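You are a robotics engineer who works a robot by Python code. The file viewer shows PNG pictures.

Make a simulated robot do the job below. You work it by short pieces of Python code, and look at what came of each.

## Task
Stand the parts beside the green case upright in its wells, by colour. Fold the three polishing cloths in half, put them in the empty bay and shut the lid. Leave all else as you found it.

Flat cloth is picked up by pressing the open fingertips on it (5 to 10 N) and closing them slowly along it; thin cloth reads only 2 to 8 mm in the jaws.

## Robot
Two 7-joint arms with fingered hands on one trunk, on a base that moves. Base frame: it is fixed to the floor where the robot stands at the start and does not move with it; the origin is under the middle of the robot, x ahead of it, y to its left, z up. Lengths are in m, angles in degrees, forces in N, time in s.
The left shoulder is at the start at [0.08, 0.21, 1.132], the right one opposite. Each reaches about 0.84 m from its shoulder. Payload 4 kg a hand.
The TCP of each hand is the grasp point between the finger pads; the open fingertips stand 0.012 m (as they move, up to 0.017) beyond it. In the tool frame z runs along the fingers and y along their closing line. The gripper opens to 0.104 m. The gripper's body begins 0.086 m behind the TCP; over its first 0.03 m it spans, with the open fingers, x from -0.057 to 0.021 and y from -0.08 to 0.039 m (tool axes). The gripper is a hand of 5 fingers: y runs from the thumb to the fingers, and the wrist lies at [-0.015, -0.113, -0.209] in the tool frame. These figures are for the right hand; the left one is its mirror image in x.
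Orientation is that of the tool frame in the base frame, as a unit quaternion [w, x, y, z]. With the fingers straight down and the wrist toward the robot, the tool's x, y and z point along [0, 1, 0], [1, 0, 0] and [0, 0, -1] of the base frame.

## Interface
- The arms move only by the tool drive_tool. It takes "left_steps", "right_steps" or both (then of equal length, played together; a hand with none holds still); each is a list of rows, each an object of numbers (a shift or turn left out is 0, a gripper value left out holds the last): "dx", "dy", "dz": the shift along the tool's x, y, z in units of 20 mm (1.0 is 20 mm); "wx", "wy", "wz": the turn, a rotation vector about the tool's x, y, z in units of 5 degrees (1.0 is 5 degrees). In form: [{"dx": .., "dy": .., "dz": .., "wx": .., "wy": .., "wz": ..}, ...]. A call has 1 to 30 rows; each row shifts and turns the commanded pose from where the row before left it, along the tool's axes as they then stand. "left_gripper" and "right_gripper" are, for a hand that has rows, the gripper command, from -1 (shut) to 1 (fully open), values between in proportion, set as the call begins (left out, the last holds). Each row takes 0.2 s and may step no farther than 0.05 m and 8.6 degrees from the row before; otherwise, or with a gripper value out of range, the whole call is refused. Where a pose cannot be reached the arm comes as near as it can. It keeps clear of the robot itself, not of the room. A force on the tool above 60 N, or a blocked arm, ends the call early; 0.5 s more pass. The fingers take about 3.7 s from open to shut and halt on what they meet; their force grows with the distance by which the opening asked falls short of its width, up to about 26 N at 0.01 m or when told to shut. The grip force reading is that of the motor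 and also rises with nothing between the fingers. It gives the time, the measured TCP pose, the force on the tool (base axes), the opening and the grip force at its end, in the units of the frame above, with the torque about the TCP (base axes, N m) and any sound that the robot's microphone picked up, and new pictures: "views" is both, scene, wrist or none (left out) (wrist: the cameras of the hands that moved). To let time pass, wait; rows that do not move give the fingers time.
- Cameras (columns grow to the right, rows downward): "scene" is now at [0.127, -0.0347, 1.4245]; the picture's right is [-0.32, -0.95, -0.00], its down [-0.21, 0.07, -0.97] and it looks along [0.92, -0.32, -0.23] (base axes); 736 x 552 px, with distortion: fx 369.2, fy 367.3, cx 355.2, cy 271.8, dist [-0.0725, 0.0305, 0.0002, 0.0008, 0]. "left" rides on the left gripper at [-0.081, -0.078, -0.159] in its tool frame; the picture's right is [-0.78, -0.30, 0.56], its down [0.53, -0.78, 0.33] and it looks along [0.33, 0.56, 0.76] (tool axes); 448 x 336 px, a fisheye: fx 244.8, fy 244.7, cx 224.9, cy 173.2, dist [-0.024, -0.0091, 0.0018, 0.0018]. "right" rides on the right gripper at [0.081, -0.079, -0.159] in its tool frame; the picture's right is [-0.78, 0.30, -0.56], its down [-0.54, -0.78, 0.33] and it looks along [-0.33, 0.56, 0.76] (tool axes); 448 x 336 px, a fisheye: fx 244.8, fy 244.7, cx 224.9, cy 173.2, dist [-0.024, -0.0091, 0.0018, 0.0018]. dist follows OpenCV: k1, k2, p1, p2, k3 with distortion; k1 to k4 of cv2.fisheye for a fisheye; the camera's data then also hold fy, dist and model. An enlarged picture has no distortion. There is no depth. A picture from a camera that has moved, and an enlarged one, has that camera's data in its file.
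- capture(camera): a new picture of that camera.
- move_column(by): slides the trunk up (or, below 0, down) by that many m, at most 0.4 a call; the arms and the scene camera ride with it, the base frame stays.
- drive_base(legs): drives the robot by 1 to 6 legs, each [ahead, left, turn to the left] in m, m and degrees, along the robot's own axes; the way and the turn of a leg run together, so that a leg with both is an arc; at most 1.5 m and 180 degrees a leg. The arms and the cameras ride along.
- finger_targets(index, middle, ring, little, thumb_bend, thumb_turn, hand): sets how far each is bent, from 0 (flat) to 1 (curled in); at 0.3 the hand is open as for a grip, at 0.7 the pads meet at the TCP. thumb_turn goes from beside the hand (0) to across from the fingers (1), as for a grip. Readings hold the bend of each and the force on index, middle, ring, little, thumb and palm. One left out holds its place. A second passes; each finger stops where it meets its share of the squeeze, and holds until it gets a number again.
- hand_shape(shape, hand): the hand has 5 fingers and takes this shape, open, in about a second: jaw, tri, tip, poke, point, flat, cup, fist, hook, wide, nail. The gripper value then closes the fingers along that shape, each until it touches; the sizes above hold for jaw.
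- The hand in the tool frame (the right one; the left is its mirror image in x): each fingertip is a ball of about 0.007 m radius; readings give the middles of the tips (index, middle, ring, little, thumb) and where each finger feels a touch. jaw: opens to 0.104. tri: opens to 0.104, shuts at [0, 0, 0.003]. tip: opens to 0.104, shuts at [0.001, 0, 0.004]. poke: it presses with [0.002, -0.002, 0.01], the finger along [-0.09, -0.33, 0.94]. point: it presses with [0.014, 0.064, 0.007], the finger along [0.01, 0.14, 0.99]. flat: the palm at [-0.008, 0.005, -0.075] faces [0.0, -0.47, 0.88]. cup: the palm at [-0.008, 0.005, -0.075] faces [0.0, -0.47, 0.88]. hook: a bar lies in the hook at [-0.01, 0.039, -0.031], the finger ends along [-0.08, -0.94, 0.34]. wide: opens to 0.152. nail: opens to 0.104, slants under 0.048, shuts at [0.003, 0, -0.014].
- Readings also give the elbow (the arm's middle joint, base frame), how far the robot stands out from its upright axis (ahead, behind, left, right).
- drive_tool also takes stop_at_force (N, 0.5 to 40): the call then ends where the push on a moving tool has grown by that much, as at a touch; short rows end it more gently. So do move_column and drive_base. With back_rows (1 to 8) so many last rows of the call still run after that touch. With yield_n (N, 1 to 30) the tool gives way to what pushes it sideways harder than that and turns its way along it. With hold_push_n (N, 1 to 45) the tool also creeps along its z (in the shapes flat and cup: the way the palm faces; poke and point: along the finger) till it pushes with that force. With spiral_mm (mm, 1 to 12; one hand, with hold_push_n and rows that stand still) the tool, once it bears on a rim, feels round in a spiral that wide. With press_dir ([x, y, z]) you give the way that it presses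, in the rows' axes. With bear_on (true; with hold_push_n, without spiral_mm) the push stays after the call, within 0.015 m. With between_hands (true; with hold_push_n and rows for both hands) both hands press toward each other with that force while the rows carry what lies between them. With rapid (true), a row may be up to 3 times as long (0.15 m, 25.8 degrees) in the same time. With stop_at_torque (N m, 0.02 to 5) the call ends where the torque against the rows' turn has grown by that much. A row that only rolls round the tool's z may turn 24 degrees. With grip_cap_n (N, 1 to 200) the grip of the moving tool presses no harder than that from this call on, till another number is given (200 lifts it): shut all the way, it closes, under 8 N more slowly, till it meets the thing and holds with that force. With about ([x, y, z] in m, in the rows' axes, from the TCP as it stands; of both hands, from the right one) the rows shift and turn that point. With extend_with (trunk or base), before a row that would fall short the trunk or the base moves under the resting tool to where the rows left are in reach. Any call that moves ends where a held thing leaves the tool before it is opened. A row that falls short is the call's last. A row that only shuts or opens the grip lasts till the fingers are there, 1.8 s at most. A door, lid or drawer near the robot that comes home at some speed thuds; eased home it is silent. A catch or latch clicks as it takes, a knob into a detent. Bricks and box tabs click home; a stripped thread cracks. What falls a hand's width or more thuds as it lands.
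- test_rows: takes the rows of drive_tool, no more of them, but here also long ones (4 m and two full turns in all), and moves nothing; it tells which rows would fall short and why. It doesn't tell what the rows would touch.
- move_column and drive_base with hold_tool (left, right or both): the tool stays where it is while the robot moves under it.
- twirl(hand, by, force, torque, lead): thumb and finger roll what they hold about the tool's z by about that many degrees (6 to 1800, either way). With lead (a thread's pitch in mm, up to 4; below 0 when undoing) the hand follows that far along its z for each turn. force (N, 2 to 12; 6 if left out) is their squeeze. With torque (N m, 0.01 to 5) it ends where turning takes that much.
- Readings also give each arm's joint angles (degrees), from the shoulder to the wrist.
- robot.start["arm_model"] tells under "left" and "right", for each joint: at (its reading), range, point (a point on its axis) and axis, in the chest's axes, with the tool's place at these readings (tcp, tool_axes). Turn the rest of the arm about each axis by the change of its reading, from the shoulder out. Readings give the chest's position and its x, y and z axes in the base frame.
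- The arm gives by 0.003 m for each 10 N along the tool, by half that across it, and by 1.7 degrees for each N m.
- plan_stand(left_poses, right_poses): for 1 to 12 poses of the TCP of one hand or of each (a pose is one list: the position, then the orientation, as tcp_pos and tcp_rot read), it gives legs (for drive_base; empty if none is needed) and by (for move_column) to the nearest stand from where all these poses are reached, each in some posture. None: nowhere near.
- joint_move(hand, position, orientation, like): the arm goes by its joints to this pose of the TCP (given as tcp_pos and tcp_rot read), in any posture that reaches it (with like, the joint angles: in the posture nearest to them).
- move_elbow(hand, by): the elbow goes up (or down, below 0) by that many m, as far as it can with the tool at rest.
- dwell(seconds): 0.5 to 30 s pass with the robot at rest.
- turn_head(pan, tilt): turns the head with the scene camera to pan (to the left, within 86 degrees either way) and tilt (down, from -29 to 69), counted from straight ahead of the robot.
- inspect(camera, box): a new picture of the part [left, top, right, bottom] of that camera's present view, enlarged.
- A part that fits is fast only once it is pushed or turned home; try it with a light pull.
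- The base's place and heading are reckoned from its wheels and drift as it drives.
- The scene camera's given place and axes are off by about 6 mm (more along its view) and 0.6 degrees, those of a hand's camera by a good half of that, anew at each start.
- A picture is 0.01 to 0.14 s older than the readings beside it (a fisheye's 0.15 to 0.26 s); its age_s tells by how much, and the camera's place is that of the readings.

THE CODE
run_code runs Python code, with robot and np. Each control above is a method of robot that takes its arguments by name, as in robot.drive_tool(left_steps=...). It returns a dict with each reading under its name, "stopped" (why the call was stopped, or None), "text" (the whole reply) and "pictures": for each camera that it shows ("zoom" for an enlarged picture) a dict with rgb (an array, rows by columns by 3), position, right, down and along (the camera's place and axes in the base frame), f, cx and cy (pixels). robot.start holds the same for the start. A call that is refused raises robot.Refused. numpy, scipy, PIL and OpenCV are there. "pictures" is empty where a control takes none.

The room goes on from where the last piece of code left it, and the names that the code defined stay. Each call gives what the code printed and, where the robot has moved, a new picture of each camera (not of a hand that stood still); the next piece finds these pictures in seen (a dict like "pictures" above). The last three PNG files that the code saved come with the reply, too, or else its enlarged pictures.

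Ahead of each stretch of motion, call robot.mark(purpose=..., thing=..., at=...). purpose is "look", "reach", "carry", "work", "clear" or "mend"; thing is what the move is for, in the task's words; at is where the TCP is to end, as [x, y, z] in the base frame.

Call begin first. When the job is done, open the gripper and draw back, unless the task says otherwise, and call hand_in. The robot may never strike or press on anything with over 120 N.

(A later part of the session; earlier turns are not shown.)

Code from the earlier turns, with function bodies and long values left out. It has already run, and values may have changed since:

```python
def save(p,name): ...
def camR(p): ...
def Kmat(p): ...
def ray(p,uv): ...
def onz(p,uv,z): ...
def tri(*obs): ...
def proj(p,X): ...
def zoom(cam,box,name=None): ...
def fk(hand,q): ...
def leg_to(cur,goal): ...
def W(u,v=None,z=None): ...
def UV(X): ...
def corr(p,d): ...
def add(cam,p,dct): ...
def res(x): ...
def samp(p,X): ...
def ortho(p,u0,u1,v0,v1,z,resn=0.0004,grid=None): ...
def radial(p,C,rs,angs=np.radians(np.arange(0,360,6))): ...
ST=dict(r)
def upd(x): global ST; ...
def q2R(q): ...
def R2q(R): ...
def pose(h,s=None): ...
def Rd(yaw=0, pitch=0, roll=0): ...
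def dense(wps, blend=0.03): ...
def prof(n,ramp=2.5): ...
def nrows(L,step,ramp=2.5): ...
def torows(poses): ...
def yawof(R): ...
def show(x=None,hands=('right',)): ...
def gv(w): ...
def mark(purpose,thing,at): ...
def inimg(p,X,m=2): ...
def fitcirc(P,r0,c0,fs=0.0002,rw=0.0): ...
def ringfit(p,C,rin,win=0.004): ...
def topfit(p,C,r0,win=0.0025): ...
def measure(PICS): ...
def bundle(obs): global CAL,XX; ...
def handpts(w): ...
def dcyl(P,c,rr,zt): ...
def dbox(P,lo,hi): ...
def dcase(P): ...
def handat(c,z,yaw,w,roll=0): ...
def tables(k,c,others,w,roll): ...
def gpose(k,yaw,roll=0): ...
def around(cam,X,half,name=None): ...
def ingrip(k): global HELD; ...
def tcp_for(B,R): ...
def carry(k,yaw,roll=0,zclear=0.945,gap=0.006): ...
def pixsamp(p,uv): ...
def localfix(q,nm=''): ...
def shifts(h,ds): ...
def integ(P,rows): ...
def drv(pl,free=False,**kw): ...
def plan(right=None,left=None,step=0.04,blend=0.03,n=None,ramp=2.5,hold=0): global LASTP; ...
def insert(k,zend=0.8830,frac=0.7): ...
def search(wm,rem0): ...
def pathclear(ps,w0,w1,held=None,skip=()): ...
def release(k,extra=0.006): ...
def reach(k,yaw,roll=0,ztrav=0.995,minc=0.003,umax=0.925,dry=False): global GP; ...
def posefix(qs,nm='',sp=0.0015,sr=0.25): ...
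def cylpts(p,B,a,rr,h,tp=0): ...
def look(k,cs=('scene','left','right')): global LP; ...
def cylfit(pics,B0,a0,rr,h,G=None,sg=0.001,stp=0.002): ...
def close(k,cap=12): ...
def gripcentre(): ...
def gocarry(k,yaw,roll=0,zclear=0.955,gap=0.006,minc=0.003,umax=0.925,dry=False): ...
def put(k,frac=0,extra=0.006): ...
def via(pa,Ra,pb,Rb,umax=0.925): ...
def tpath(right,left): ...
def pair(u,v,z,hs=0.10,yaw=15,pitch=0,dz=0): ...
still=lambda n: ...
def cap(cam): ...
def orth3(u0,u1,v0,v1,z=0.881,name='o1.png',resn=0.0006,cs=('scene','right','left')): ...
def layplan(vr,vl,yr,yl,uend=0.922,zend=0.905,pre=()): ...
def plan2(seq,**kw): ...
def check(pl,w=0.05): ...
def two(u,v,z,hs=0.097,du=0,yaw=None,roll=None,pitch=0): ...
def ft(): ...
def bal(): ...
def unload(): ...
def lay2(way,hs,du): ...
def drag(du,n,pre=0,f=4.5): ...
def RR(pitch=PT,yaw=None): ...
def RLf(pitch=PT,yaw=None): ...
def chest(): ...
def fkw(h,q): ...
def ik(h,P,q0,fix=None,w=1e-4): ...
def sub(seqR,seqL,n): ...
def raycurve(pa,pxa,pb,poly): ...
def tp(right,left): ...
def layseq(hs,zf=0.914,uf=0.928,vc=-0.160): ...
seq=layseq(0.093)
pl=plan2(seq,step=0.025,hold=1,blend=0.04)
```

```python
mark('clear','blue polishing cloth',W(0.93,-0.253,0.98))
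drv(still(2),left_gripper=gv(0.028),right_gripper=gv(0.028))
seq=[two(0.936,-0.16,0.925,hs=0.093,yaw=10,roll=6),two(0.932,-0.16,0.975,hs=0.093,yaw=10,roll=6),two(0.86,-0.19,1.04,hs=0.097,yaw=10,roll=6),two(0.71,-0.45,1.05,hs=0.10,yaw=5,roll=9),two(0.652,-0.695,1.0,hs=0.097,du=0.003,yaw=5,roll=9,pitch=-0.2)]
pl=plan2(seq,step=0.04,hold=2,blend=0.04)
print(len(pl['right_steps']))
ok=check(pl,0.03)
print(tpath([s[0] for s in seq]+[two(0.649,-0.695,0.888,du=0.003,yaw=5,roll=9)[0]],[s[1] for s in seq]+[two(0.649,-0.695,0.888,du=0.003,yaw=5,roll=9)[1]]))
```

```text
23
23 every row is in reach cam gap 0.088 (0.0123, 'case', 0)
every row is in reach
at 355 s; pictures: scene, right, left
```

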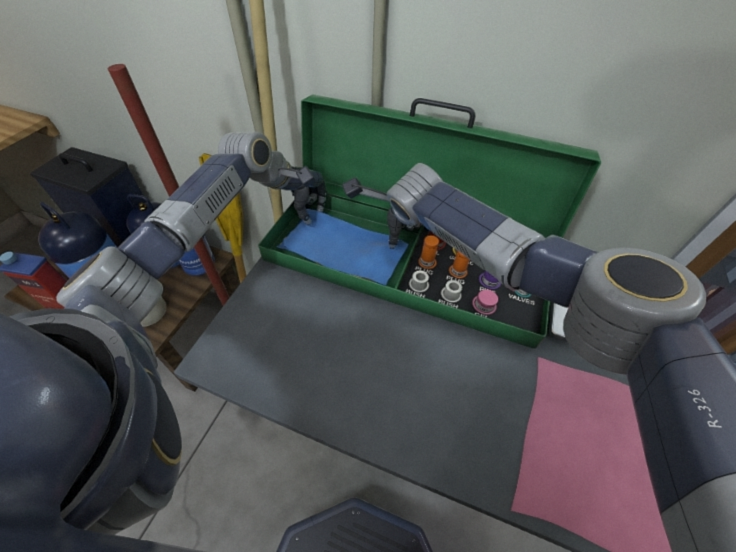

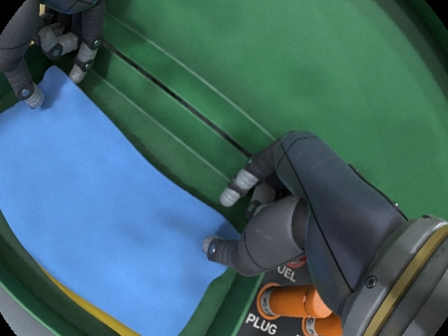

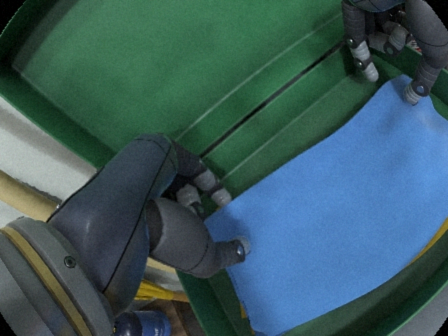

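```python
mark('reach','pink polishing cloth',seq[-1][0][0])
rows=pl
first={k:v[:6] for k,v in rows.items()}; rest={k:v[6:] for k,v in rows.items()}
print([UV(p[0]).round(3) for p in LASTP['right'][:8]])
drv(rows,free=True)
show(hands=('left','right'))
orth3(0.49,0.81,-0.86,-0.53)
zs=around('scene',W(0.88,-0.16,0.90),60,'c.png')
```

```text
[array([ 0.929, -0.254,  0.914]), array([ 0.933, -0.253,  0.92 ]), array([ 0.935, -0.253,  0.942]), array([ 0.925, -0.256,  0.978]), array([ 0.9  , -0.268,  1.004]), array([ 0.874, -0.282,  1.027]), array([ 0.85 , -0.306,  1.039]), array([ 0.831, -0.338,  1.042])]
left meas-cmd mm [0.9 0.4 0.4] deg [-0.04 -0.01 -0.06]
right meas-cmd mm [ 0.5 -0.2  0.7] deg [-0.31  0.02 -0.21]
t 361.2 stopped None
left uvz [ 0.6559 -0.5976  1.0004] yaw -4.9 zaxis [-0.0164 -0.1558 -0.9876] F [0.5 0.9 0.6] open 0.0279 grip 0.0 ff [0.0, 0.1, 0.0, 0.0, 0.0, 0.1] elbow [ 0.6497 -0.2647  1.14  ] q [-13.9, 73.2, -79.8, 96.7, 35.7, -99.3, 98.0]
right uvz [ 0.6495 -0.7922  1.0007] yaw 5.2 zaxis [-0.0118  0.1563 -0.9876] F [-0.5  0.1 -0.2] open 0.0254 grip 0.1 ff [0.1, 0.1, 0.0, 0.0, 0.0, 0.0] elbow [ 0.3193 -0.8245  1.001 ] q [100.0, 42.1, -59.9, 118.6, 66.1, -95.4, -5.5]
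EXTRA ['left_mean force: [0.37, 0.71, 0.93]', 'right_mean force: [-0.04, 0.93, 0.13]', "left joints allow a turn about the tool's z of: [240.0, -90.0]", "right joints allow a turn about the tool's z of: [150.0, -180.0]"]
at 361 s; pictures: scene, right, left, o1.png, c.png
```

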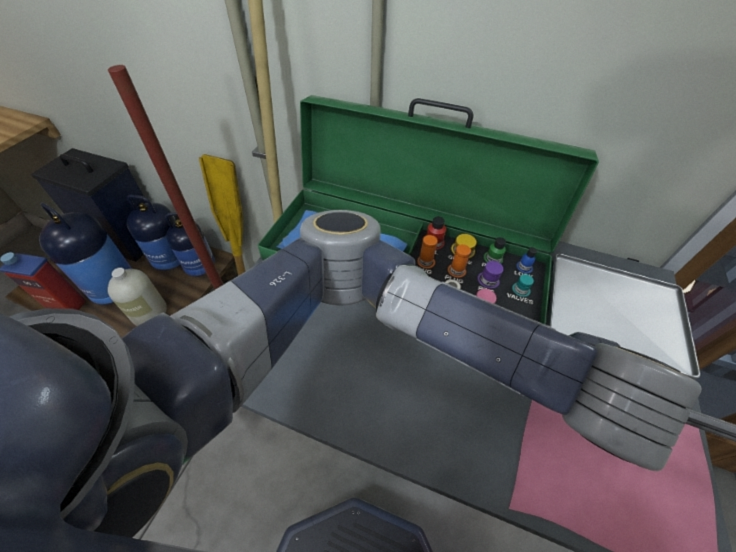

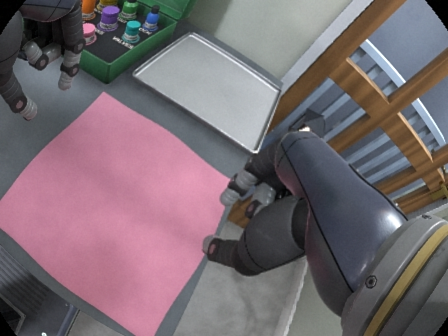

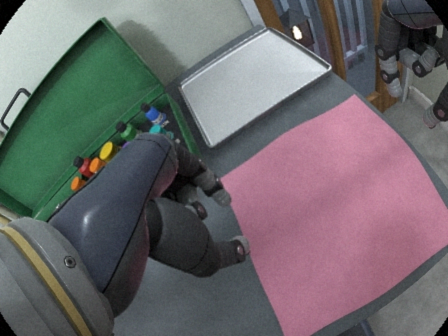

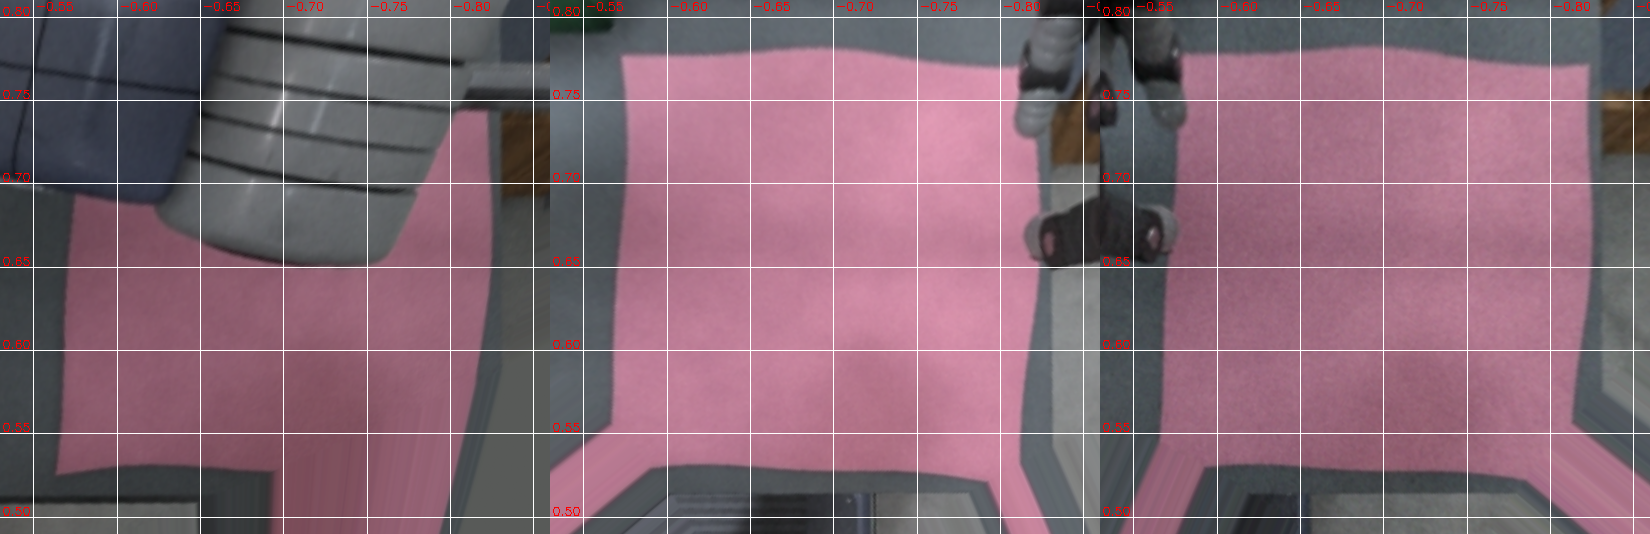

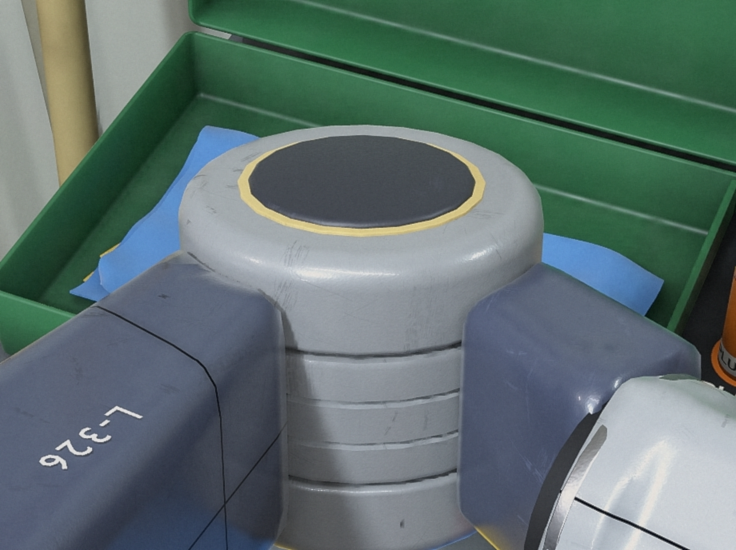

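```python
r_,l_=two(0.650,-0.697,0.897,hs=0.097,du=0.0035,yaw=5,roll=9,pitch=-0.2)
mark('reach','pink polishing cloth',r_[0])
pl=plan2([(r_,l_)],step=0.02)
if check(pl,0.045):
    drv(pl,free=True,left_gripper=gv(0.046),right_gripper=gv(0.045))
    drv(still(7),hold_push_n=8)
    show(hands=('left','right'))
    for h in ('left','right'):
        p,R=pose(h); T=np.array(ST[h+'_fingertips']); print(h,'index',UV(p+R@T[0]),'thumb',UV(p+R@T[4]))
    orth3(0.49,0.81,-0.86,-0.53,cs=('right','left'))
```

```text
8 every row is in reach cam gap 0.098 (0.2299, 'case', 5)
left meas-cmd mm [-0.6 -0.5 -0.5] deg [-0.04 -0.01 -0.  ]
right meas-cmd mm [ 0.2  0.3 -0.1] deg [0.25 0.02 0.  ]
t 365.3 stopped None
left uvz [ 0.6531 -0.6009  0.8928] yaw -4.9 zaxis [-0.0116 -0.1594 -0.9871] F [-0.2  2.7  7.7] open 0.044 grip 0.0 ff [0.1, 0.1, 0.0, 0.0, 0.0, 0.0] elbow [ 0.6305 -0.2558  1.091 ] q [-12.9, 62.2, -91.0, 90.5, 24.2, -87.5, 102.8]
right uvz [ 0.6462 -0.7928  0.8919] yaw 5.1 zaxis [-0.0138  0.1528 -0.9882] F [-0.6  1.1  7.5] open 0.0459 grip 0.0 ff [0.1, 0.0, 0.0, 0.1, 0.0, 0.0] elbow [ 0.3495 -0.6795  0.934 ] q [96.8, 11.1, -49.4, 112.1, 41.9, -96.3, -34.8]
EXTRA ['left_mean force: [1.3, 1.99, 5.32]', 'right_mean force: [-0.17, 0.72, 4.68]', "left joints allow a turn about the tool's z of: [70.0, -100.0]", "right joints allow a turn about the tool's z of: [90.0, -180.0]"]
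left index [ 0.6819 -0.6038  0.8888] thumb [ 0.6224 -0.5987  0.8899]
right index [ 0.6754 -0.7891  0.888 ] thumb [ 0.6149 -0.7952  0.8908]
at 365 s; pictures: scene, right, left, o1.png
```

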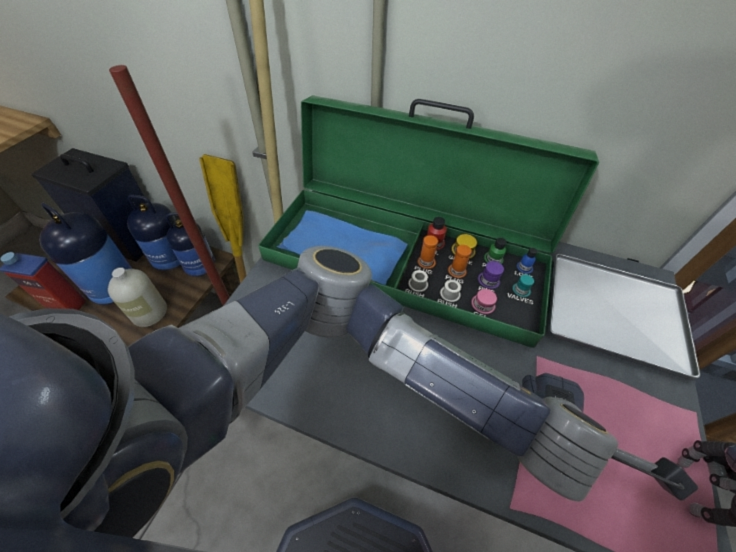

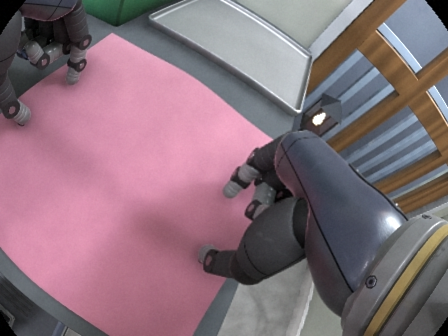

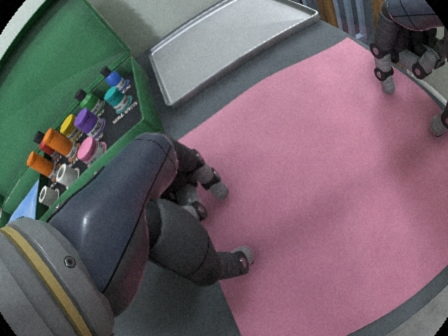

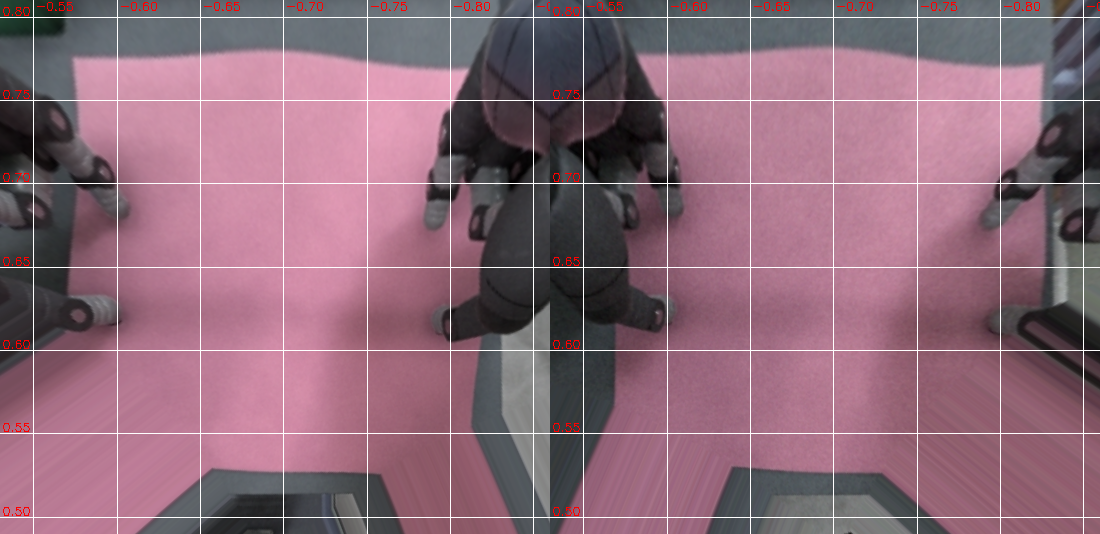

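```python
mark('work','pink polishing cloth',r_[0])
drv(still(4),hold_push_n=8,left_gripper=-1,right_gripper=-1,grip_cap_n=14)
show(hands=('left','right'))
for h in ('left','right'):
    p,R=pose(h); T=np.array(ST[h+'_fingertips']); print(h,'index',UV(p+R@T[0]),'thumb',UV(p+R@T[4]),T[0],T[4])
orth3(0.49,0.81,-0.86,-0.53)
zl=around('left',W(0.653,-0.60,0.89),45,'a.png')
zr=around('right',W(0.646,-0.793,0.89),45,'b.png')
```

```text
t 367.4 stopped stopped in row 1 (left hand): the held thing left the tool; the commanded pose is now the measured one
left uvz [ 0.653  -0.6014  0.8896] yaw -4.8 zaxis [-0.019  -0.1561 -0.9876] F [ 1.3  0.9 -0.1] open 0.0152 grip 13.6 ff [0.0, 0.0, 0.1, 0.0, 0.0, 0.1] elbow [ 0.6301 -0.2549  1.09  ] q [-13.0, 62.0, -91.1, 90.4, 24.2, -87.4, 102.8]
right uvz [ 0.6457 -0.7933  0.8914] yaw 5.0 zaxis [-0.0215  0.1555 -0.9876] F [-0.   1.2  0.6] open 0.0239 grip 13.7 ff [0.0, 0.1, 0.1, 0.0, 0.0, 0.0] elbow [ 0.3489 -0.6807  0.934 ] q [96.7, 11.2, -49.3, 112.3, 41.7, -96.8, -34.5]
EXTRA ["left joints allow a turn about the tool's z of: [70.0, -100.0]", "right joints allow a turn about the tool's z of: [90.0, -180.0]", 'stopped in row 1 (left hand): the held thing left the tool; the commanded pose is now the measured one']
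left index [ 0.6593 -0.6039  0.8887] thumb [ 0.649  -0.6013  0.8907] [-0.0018  0.0065  0.0012] [-0.0004 -0.004  -0.001 ]
right index [ 0.6533 -0.7905  0.8916] thumb [ 0.6427 -0.7924  0.8939] [0.0021 0.0078 0.0001] [ 0.0015 -0.0029 -0.0023]
at 367 s; pictures: scene, right, left, o1.png, a.png, b.png
```

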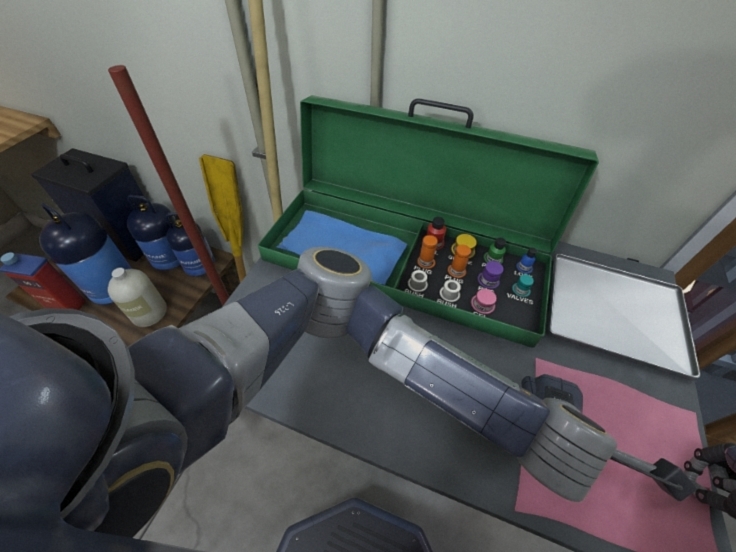

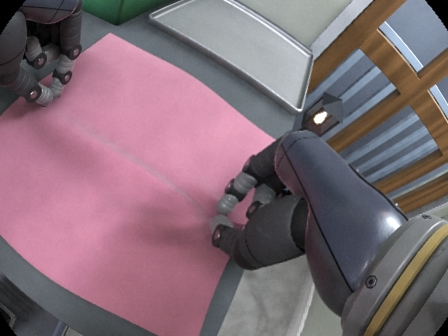

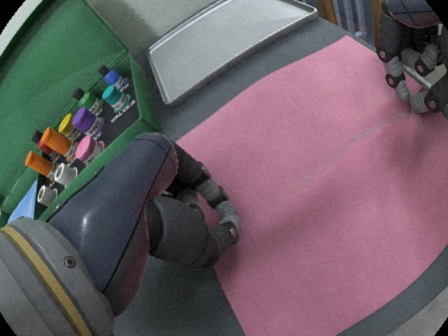

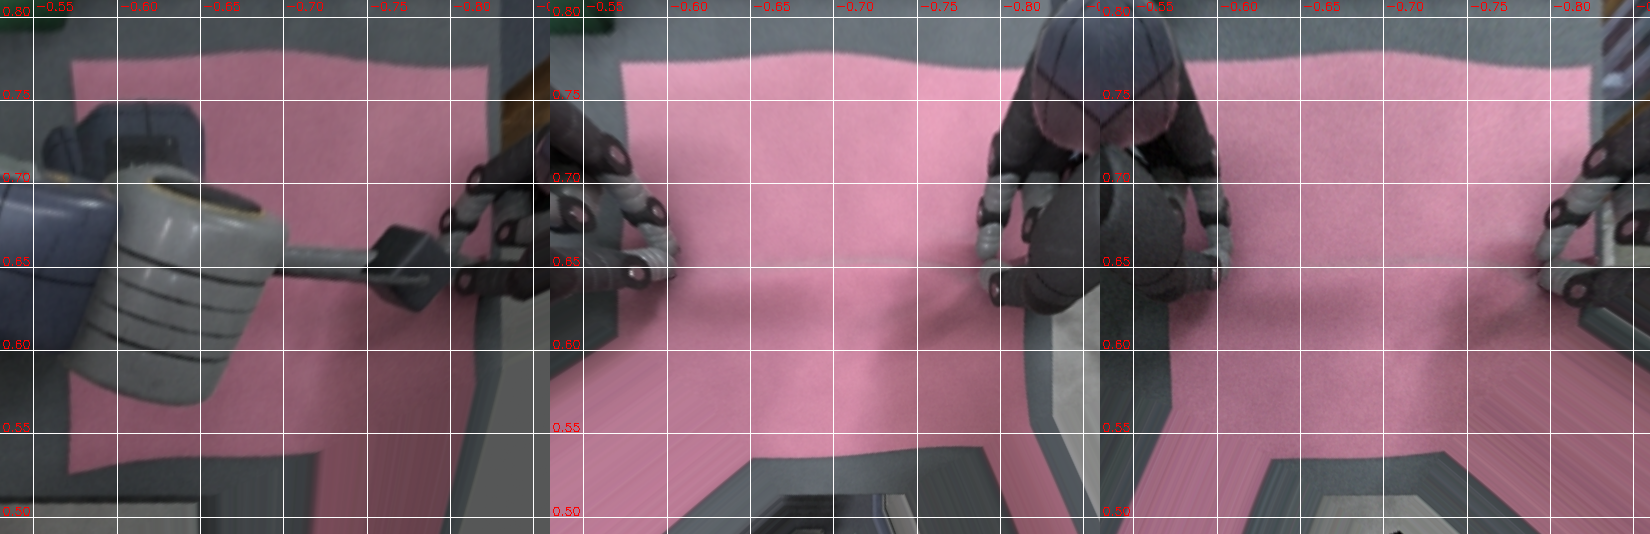

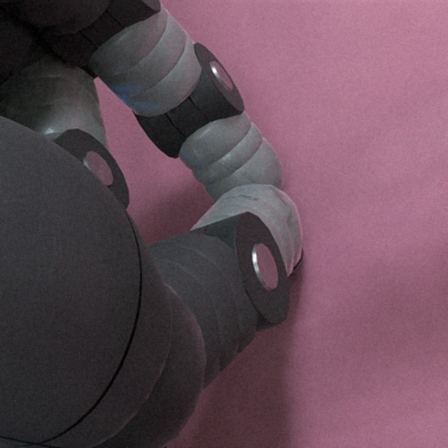

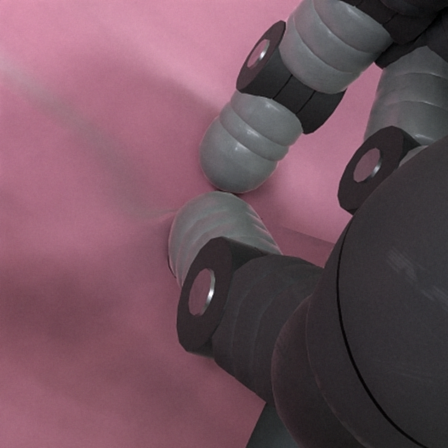

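```python
CMD={h:pose(h) for h in ('left','right')}
mark('mend','pink polishing cloth',W(0.646,-0.793,0.908))
r0,l0=two(0.650,-0.697,0.908,hs=0.097,du=0.0035,yaw=5,roll=9,pitch=-0.2)
drv(plan2([(r0,l0)],n=2),free=False)
drv(still(2),free=True,left_gripper=gv(0.046),right_gripper=gv(0.046),grip_cap_n=22)
show(hands=('left','right'))
orth3(0.49,0.81,-0.86,-0.53)
zl=around('left',W(0.65,-0.78,0.885),55,'a.png')
zr=around('right',W(0.65,-0.62,0.885),55,'b.png')
```

```text
left meas-cmd mm [-0.  -0.2 -0.3] deg [0. 0. 0.]
right meas-cmd mm [-0.1 -0.7  0. ] deg [0.02 0.16 0.  ]
t 369.7 stopped None
left uvz [ 0.6528 -0.5998  0.9075] yaw -5.0 zaxis [-0.0164 -0.1557 -0.9877] F [ 2.   3.4 -1.9] open 0.0459 grip 0.1 ff [0.1, 0.0, 0.1, 0.0, 0.0, 0.0] elbow [ 0.6333 -0.2548  1.096 ] q [-12.8, 63.4, -89.4, 92.2, 25.6, -89.6, 101.9]
right uvz [ 0.6467 -0.7938  0.9089] yaw 5.0 zaxis [-0.0215  0.1555 -0.9876] F [-0.7  1.  -0.5] open 0.0425 grip 0.1 ff [0.1, 0.0, 0.0, 0.1, 0.0, 0.1] elbow [ 0.3533 -0.693   0.936 ] q [91.9, 13.6, -44.8, 113.6, 43.0, -99.2, -31.7]
EXTRA ['left_mean force: [3.0, 2.61, -1.87]', 'right_mean force: [-0.32, 1.28, -0.58]', "left joints allow a turn about the tool's z of: [70.0, -100.0]", "right joints allow a turn about the tool's z of: [80.0, -180.0]"]
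at 370 s; pictures: scene, right, left, o1.png, a.png, b.png
```

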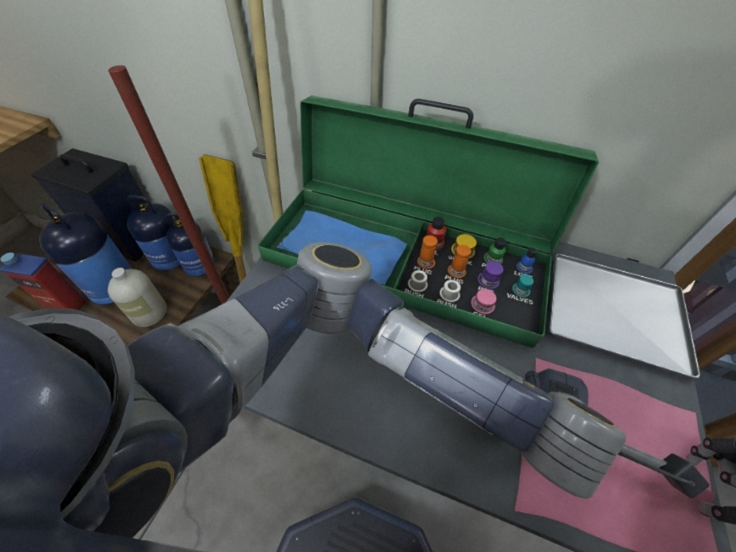

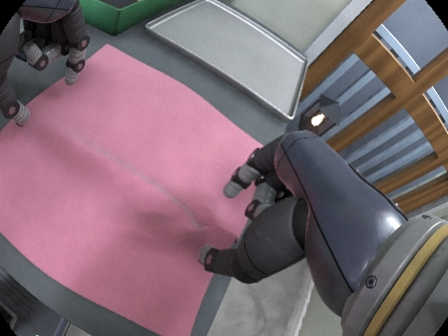

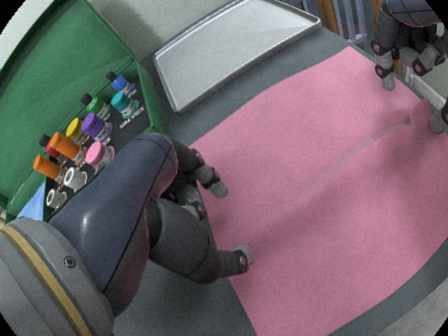

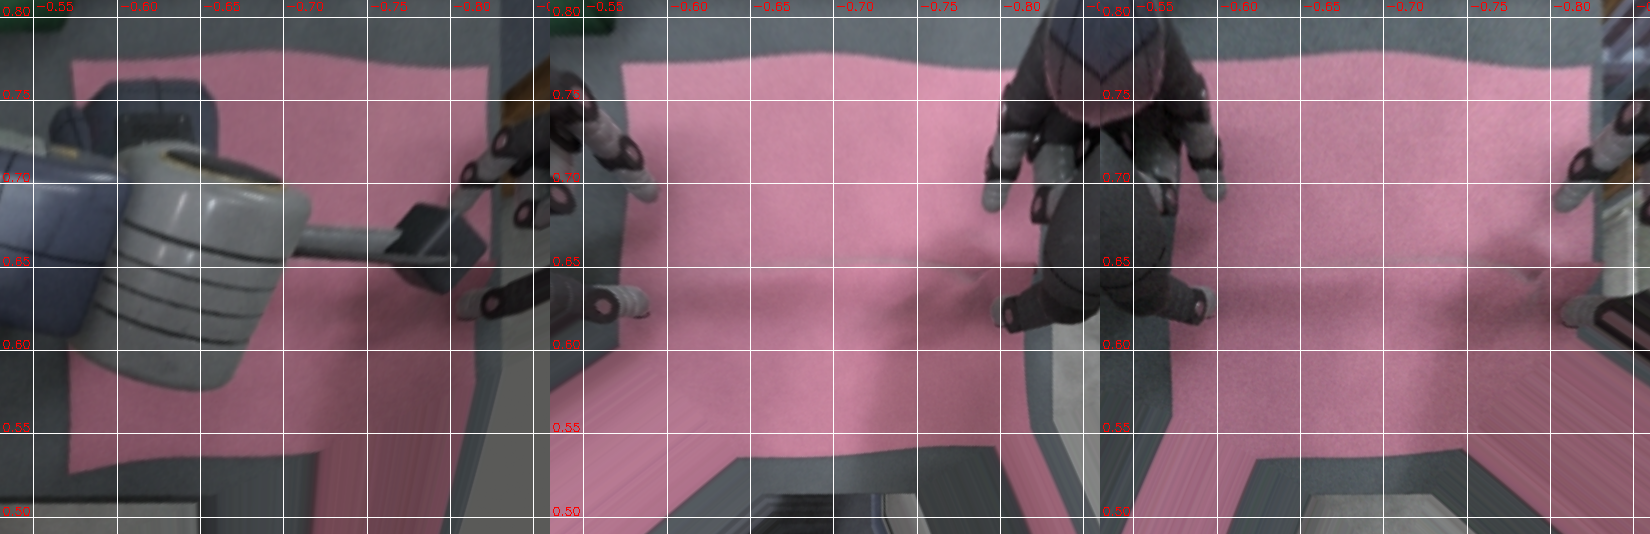

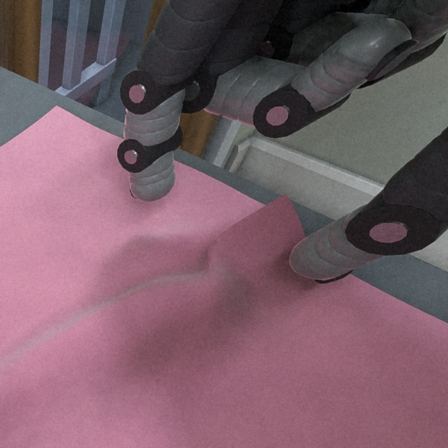

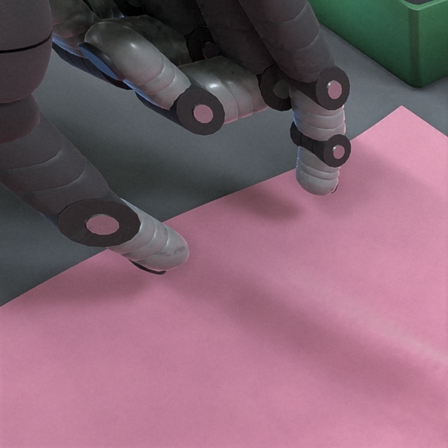

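```python
r_=(W(0.656,-0.793,0.897),Rd(5,0.0,9)); l_=(W(0.6535,-0.601,0.897),Rd(-5,-0.2,-9))
mark('reach','pink polishing cloth',r_[0])
drv(plan2([(r_,l_)],n=3,hold=1),free=True)
F0=ft()
drv(still(9),hold_push_n=10)
show(hands=('left','right'))
bal()
for h in ('left','right'):
    p,R=pose(h); T=np.array(ST[h+'_fingertips']); print(h,'index',UV(p+R@T[0]),'thumb',UV(p+R@T[4]),T[0],T[4])
zl=around('left',W(0.65,-0.78,0.885),55,'a.png')
zr=around('right',W(0.65,-0.62,0.885),55,'b.png')
```

```text
left meas-cmd mm [-0.2  0.6 -0.2] deg [ 0.12 -0.04 -0.02]
right meas-cmd mm [ 0.3  0.  -0.2] deg [ 0.    0.25 -0.16]
t 372.7 stopped None
left uvz [ 0.6546 -0.602   0.8929] yaw -5.0 zaxis [-0.0145 -0.1596 -0.9871] F [0.4 4.1 8.8] open 0.0428 grip 0.1 ff [0.0, 0.0, 0.0, 0.0, 0.0, 0.1] elbow [ 0.6292 -0.2552  1.089 ] q [-13.0, 61.7, -90.3, 90.1, 23.7, -87.3, 102.0]
right uvz [ 0.6562 -0.7916  0.8918] yaw 4.9 zaxis [-0.0142  0.1558 -0.9877] F [-0.3 -0.3  9. ] open 0.0468 grip 0.1 ff [0.0, 0.1, 0.0, 0.0, 4.2, 0.0] elbow [ 0.3549 -0.6828  0.934 ] q [91.0, 11.6, -45.2, 110.9, 41.1, -95.4, -33.6]
EXTRA ['left_mean force: [2.14, 3.02, 7.73]', 'right_mean force: [0.03, 0.02, 7.97]', 'right_touch: [-, -, -, -, [-0.0045, -0.0331, 0.0104]]', "left joints allow a turn about the tool's z of: [70.0, -100.0]", "right joints allow a turn about the tool's z of: [90.0, -180.0]"]
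right dF [ 0.7 -2.1  8.4] dM [0.05 0.27 0.21] centre of pressure y -0.033 [0.0, 0.1, 0.0, 0.0, 4.2, 0.0] z 0.8918
left dF [-0.6  1.7  9.8] dM [ 0.15 -0.02 -0.07] centre of pressure y 0.002 [0.0, 0.0, 0.0, 0.0, 0.0, 0.1] z 0.8929
left index [ 0.6829 -0.605   0.888 ] thumb [ 0.6227 -0.5992  0.8899] [0.0003 0.0285 0.0049] [ 0.0005 -0.032   0.003 ]
right index [ 0.6858 -0.7881  0.8877] thumb [ 0.6251 -0.793   0.8888] [0.0003 0.0298 0.0042] [ 0.0008 -0.0311  0.0032]
at 373 s; pictures: scene, right, left, a.png, b.png
```

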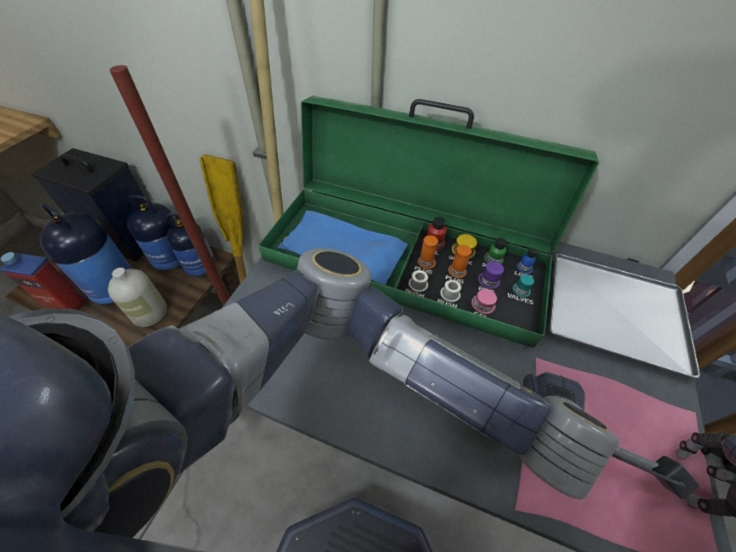

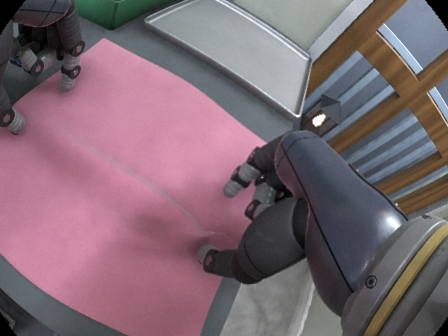

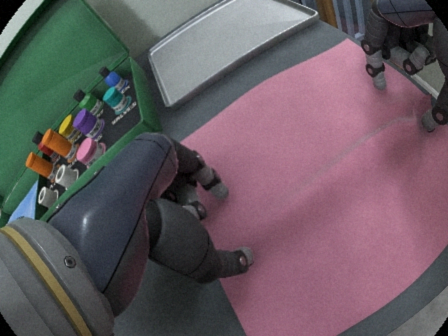

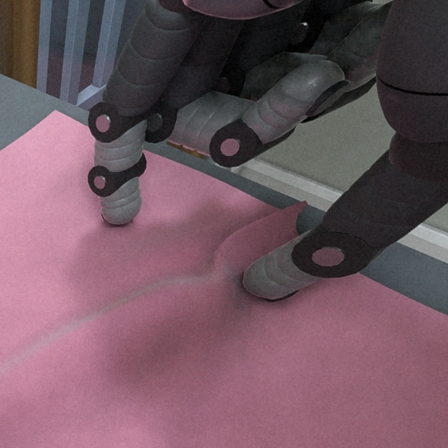

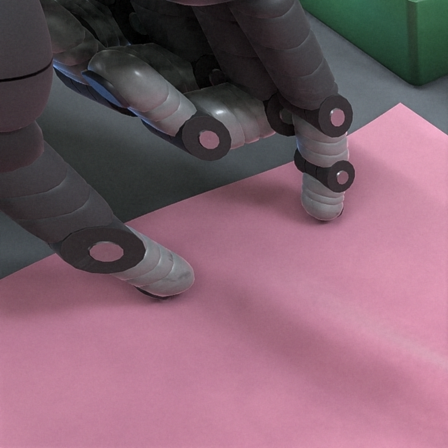

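```python
mark('work','pink polishing cloth',r_[0])
drv(still(4),hold_push_n=9,left_gripper=-1,right_gripper=-1,grip_cap_n=19)
show(hands=('left','right'))
for h in ('left','right'):
    p,R=pose(h); T=np.array(ST[h+'_fingertips']); print(h,'index',UV(p+R@T[0]),'thumb',UV(p+R@T[4]),T[0],T[4])
orth3(0.49,0.81,-0.86,-0.53)
zl=around('left',W(0.65,-0.78,0.885),55,'a.png')
zr=around('right',W(0.65,-0.62,0.885),55,'b.png')
```

```text
t 375.8 stopped None
left uvz [ 0.654  -0.6022  0.8907] yaw -4.9 zaxis [-0.0128 -0.161  -0.9869] F [-0.6  2.1  9.2] open 0.0105 grip 18.8 ff [0.0, 0.1, 0.1, 0.0, 0.0, 0.0] elbow [ 0.6283 -0.2555  1.087 ] q [-13.1, 61.3, -90.4, 89.8, 23.3, -87.1, 102.2]
right uvz [ 0.6561 -0.7901  0.8909] yaw 5.1 zaxis [-0.0107  0.1579 -0.9874] F [ 0.2  0.9 11.1] open 0.0102 grip 18.8 ff [0.0, 0.0, 0.0, 0.0, 0.0, 0.0] elbow [ 0.3542 -0.6809  0.934 ] q [91.1, 11.3, -45.2, 110.8, 41.1, -95.3, -34.0]
EXTRA ['left_mean force: [0.53, 2.31, 9.42]', 'right_mean force: [0.3, 0.48, 10.45]', "left joints allow a turn about the tool's z of: [70.0, -100.0]", "right joints allow a turn about the tool's z of: [90.0, -180.0]"]
left index [ 0.6589 -0.6061  0.8895] thumb [ 0.6453 -0.6041  0.89  ] [-0.0032  0.0052  0.0017] [-0.0025 -0.0085  0.0011]
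right index [ 0.6596 -0.7882  0.8902] thumb [ 0.6445 -0.7914  0.8897] [0.0014 0.0037 0.0009] [-0.0005 -0.0117  0.0011]
at 377 s; pictures: scene, right, left, o1.png, a.png, b.png
```

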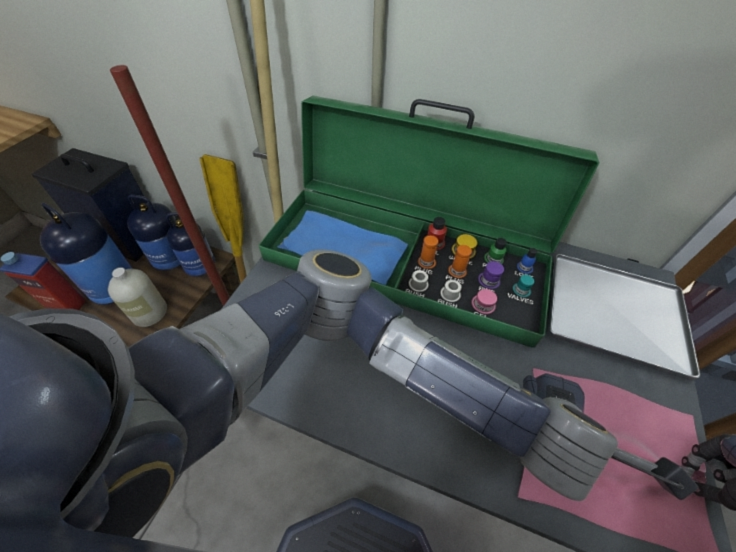

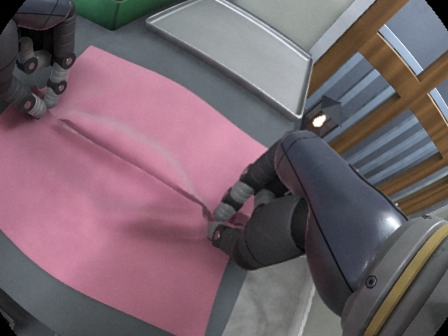

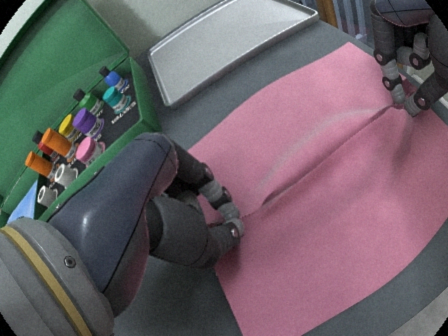

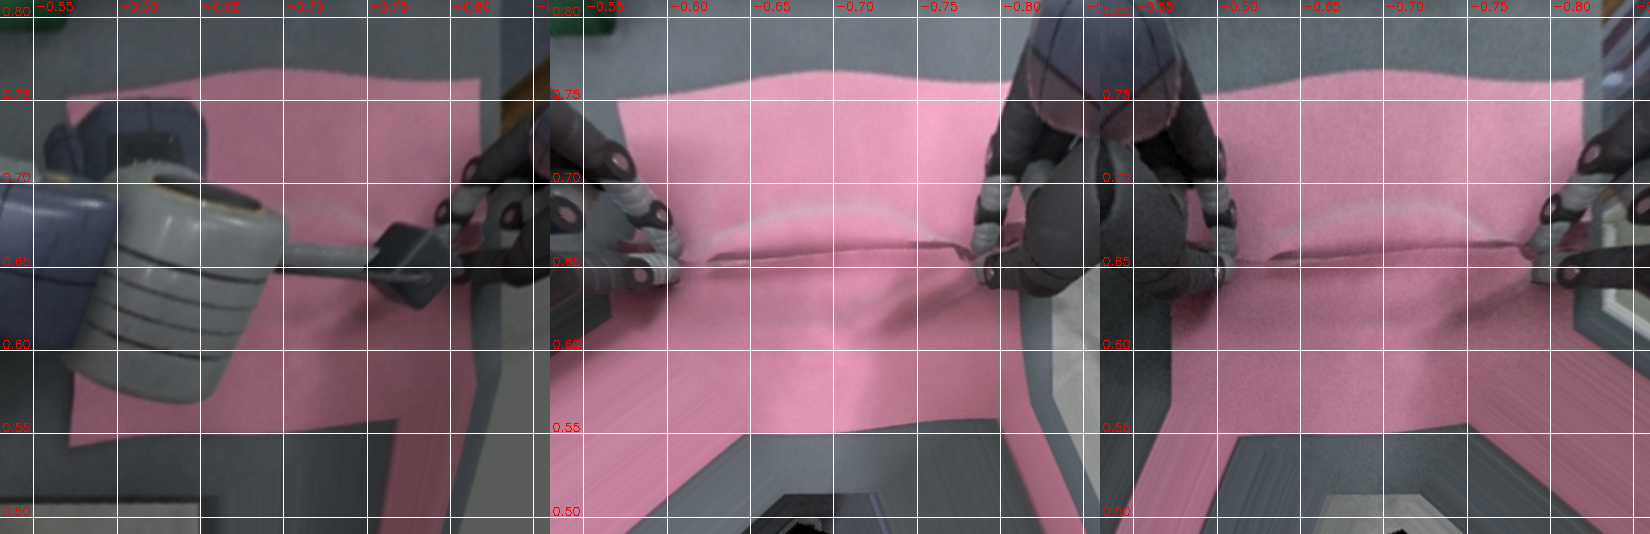

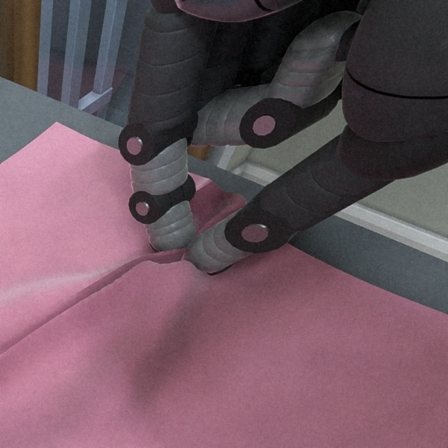

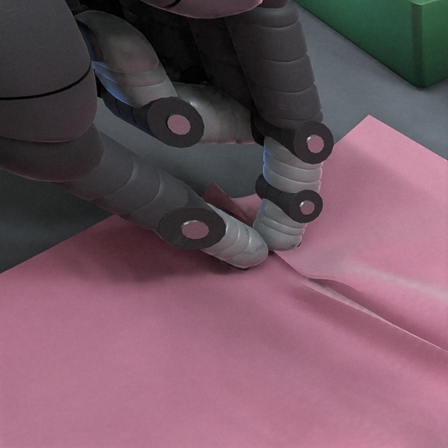

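```python
zl=around('left',W(0.655,-0.805,0.888),22,'a.png')
zr=around('right',W(0.657,-0.80,0.888),35,'b.png')
zs=around('scene',W(0.657,-0.80,0.888),28,'c.png')
```

```text
at 377 s; pictures: a.png, b.png, c.png
```

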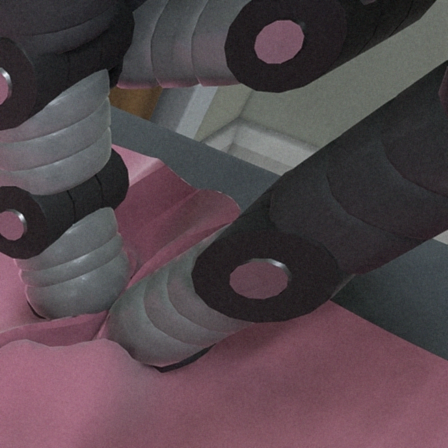

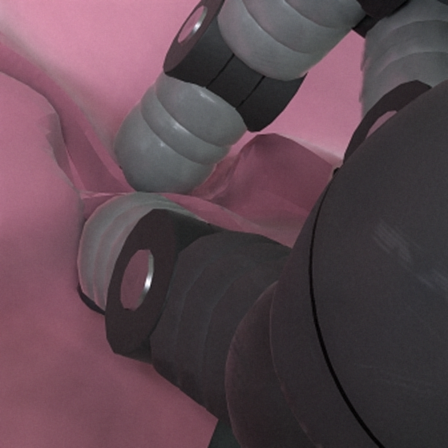

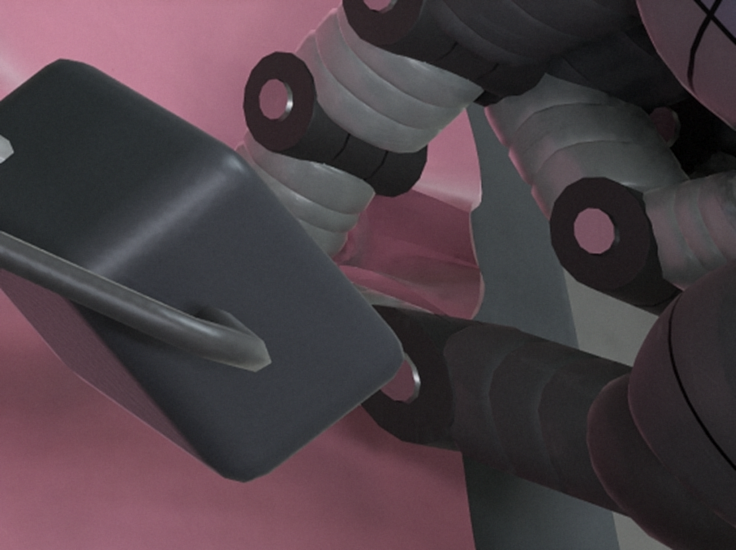

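```python
unload()
mark('work','pink polishing cloth',W(0.656,-0.79,0.925))
pl=plan2([((W(0.656,-0.7895,0.925),Rd(5,0,9)),(W(0.654,-0.6025,0.925),Rd(-5,-0.2,-9)))],step=0.01,hold=2)
drv(pl,free=True,grip_cap_n=8,left_gripper=-1,right_gripper=-1)
show(hands=('left','right'))
for h in ('left','right'):
    T=np.array(ST[h+'_fingertips']); print(h,T[0],T[4])
orth3(0.49,0.81,-0.86,-0.53)
zl=around('left',W(0.655,-0.79,0.905),50,'a.png')
zr=around('right',W(0.655,-0.61,0.905),50,'b.png')
```

```text
t 378.0 stopped stopped in row 5 (left hand): the held thing left the tool; the commanded pose is now the measured one
left uvz [ 0.6539 -0.603   0.9116] yaw -5.0 zaxis [-0.0164 -0.1557 -0.9877] F [ 1.2  1.4 -0.9] open 0.0 grip 2.4 ff [0.1, 0.1, 0.1, 0.1, 0.1, 0.0] elbow [ 0.6312 -0.2577  1.094 ] q [-13.4, 63.0, -87.9, 91.7, 25.2, -90.2, 100.8]
right uvz [ 0.6561 -0.7905  0.9131] yaw 5.1 zaxis [-0.0139  0.1602 -0.987 ] F [-0.1  1.5 -1.6] open 0.0043 grip 3.0 ff [0.0, 0.0, 0.1, 0.0, 0.0, 0.0] elbow [ 0.3566 -0.6992  0.937 ] q [89.4, 14.7, -44.2, 113.3, 43.3, -98.3, -29.6]
EXTRA ["left joints allow a turn about the tool's z of: [70.0, -100.0]", "right joints allow a turn about the tool's z of: [80.0, -180.0]", 'stopped in row 5 (left hand): the held thing left the tool; the commanded pose is now the measured one']
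left [-0.0016  0.0049  0.0039] [ 0.0008 -0.0077  0.0027]
right [0.0022 0.0053 0.003 ] [-0.0005 -0.0111  0.0025]
at 378 s; pictures: scene, right, left, o1.png, a.png, b.png
```

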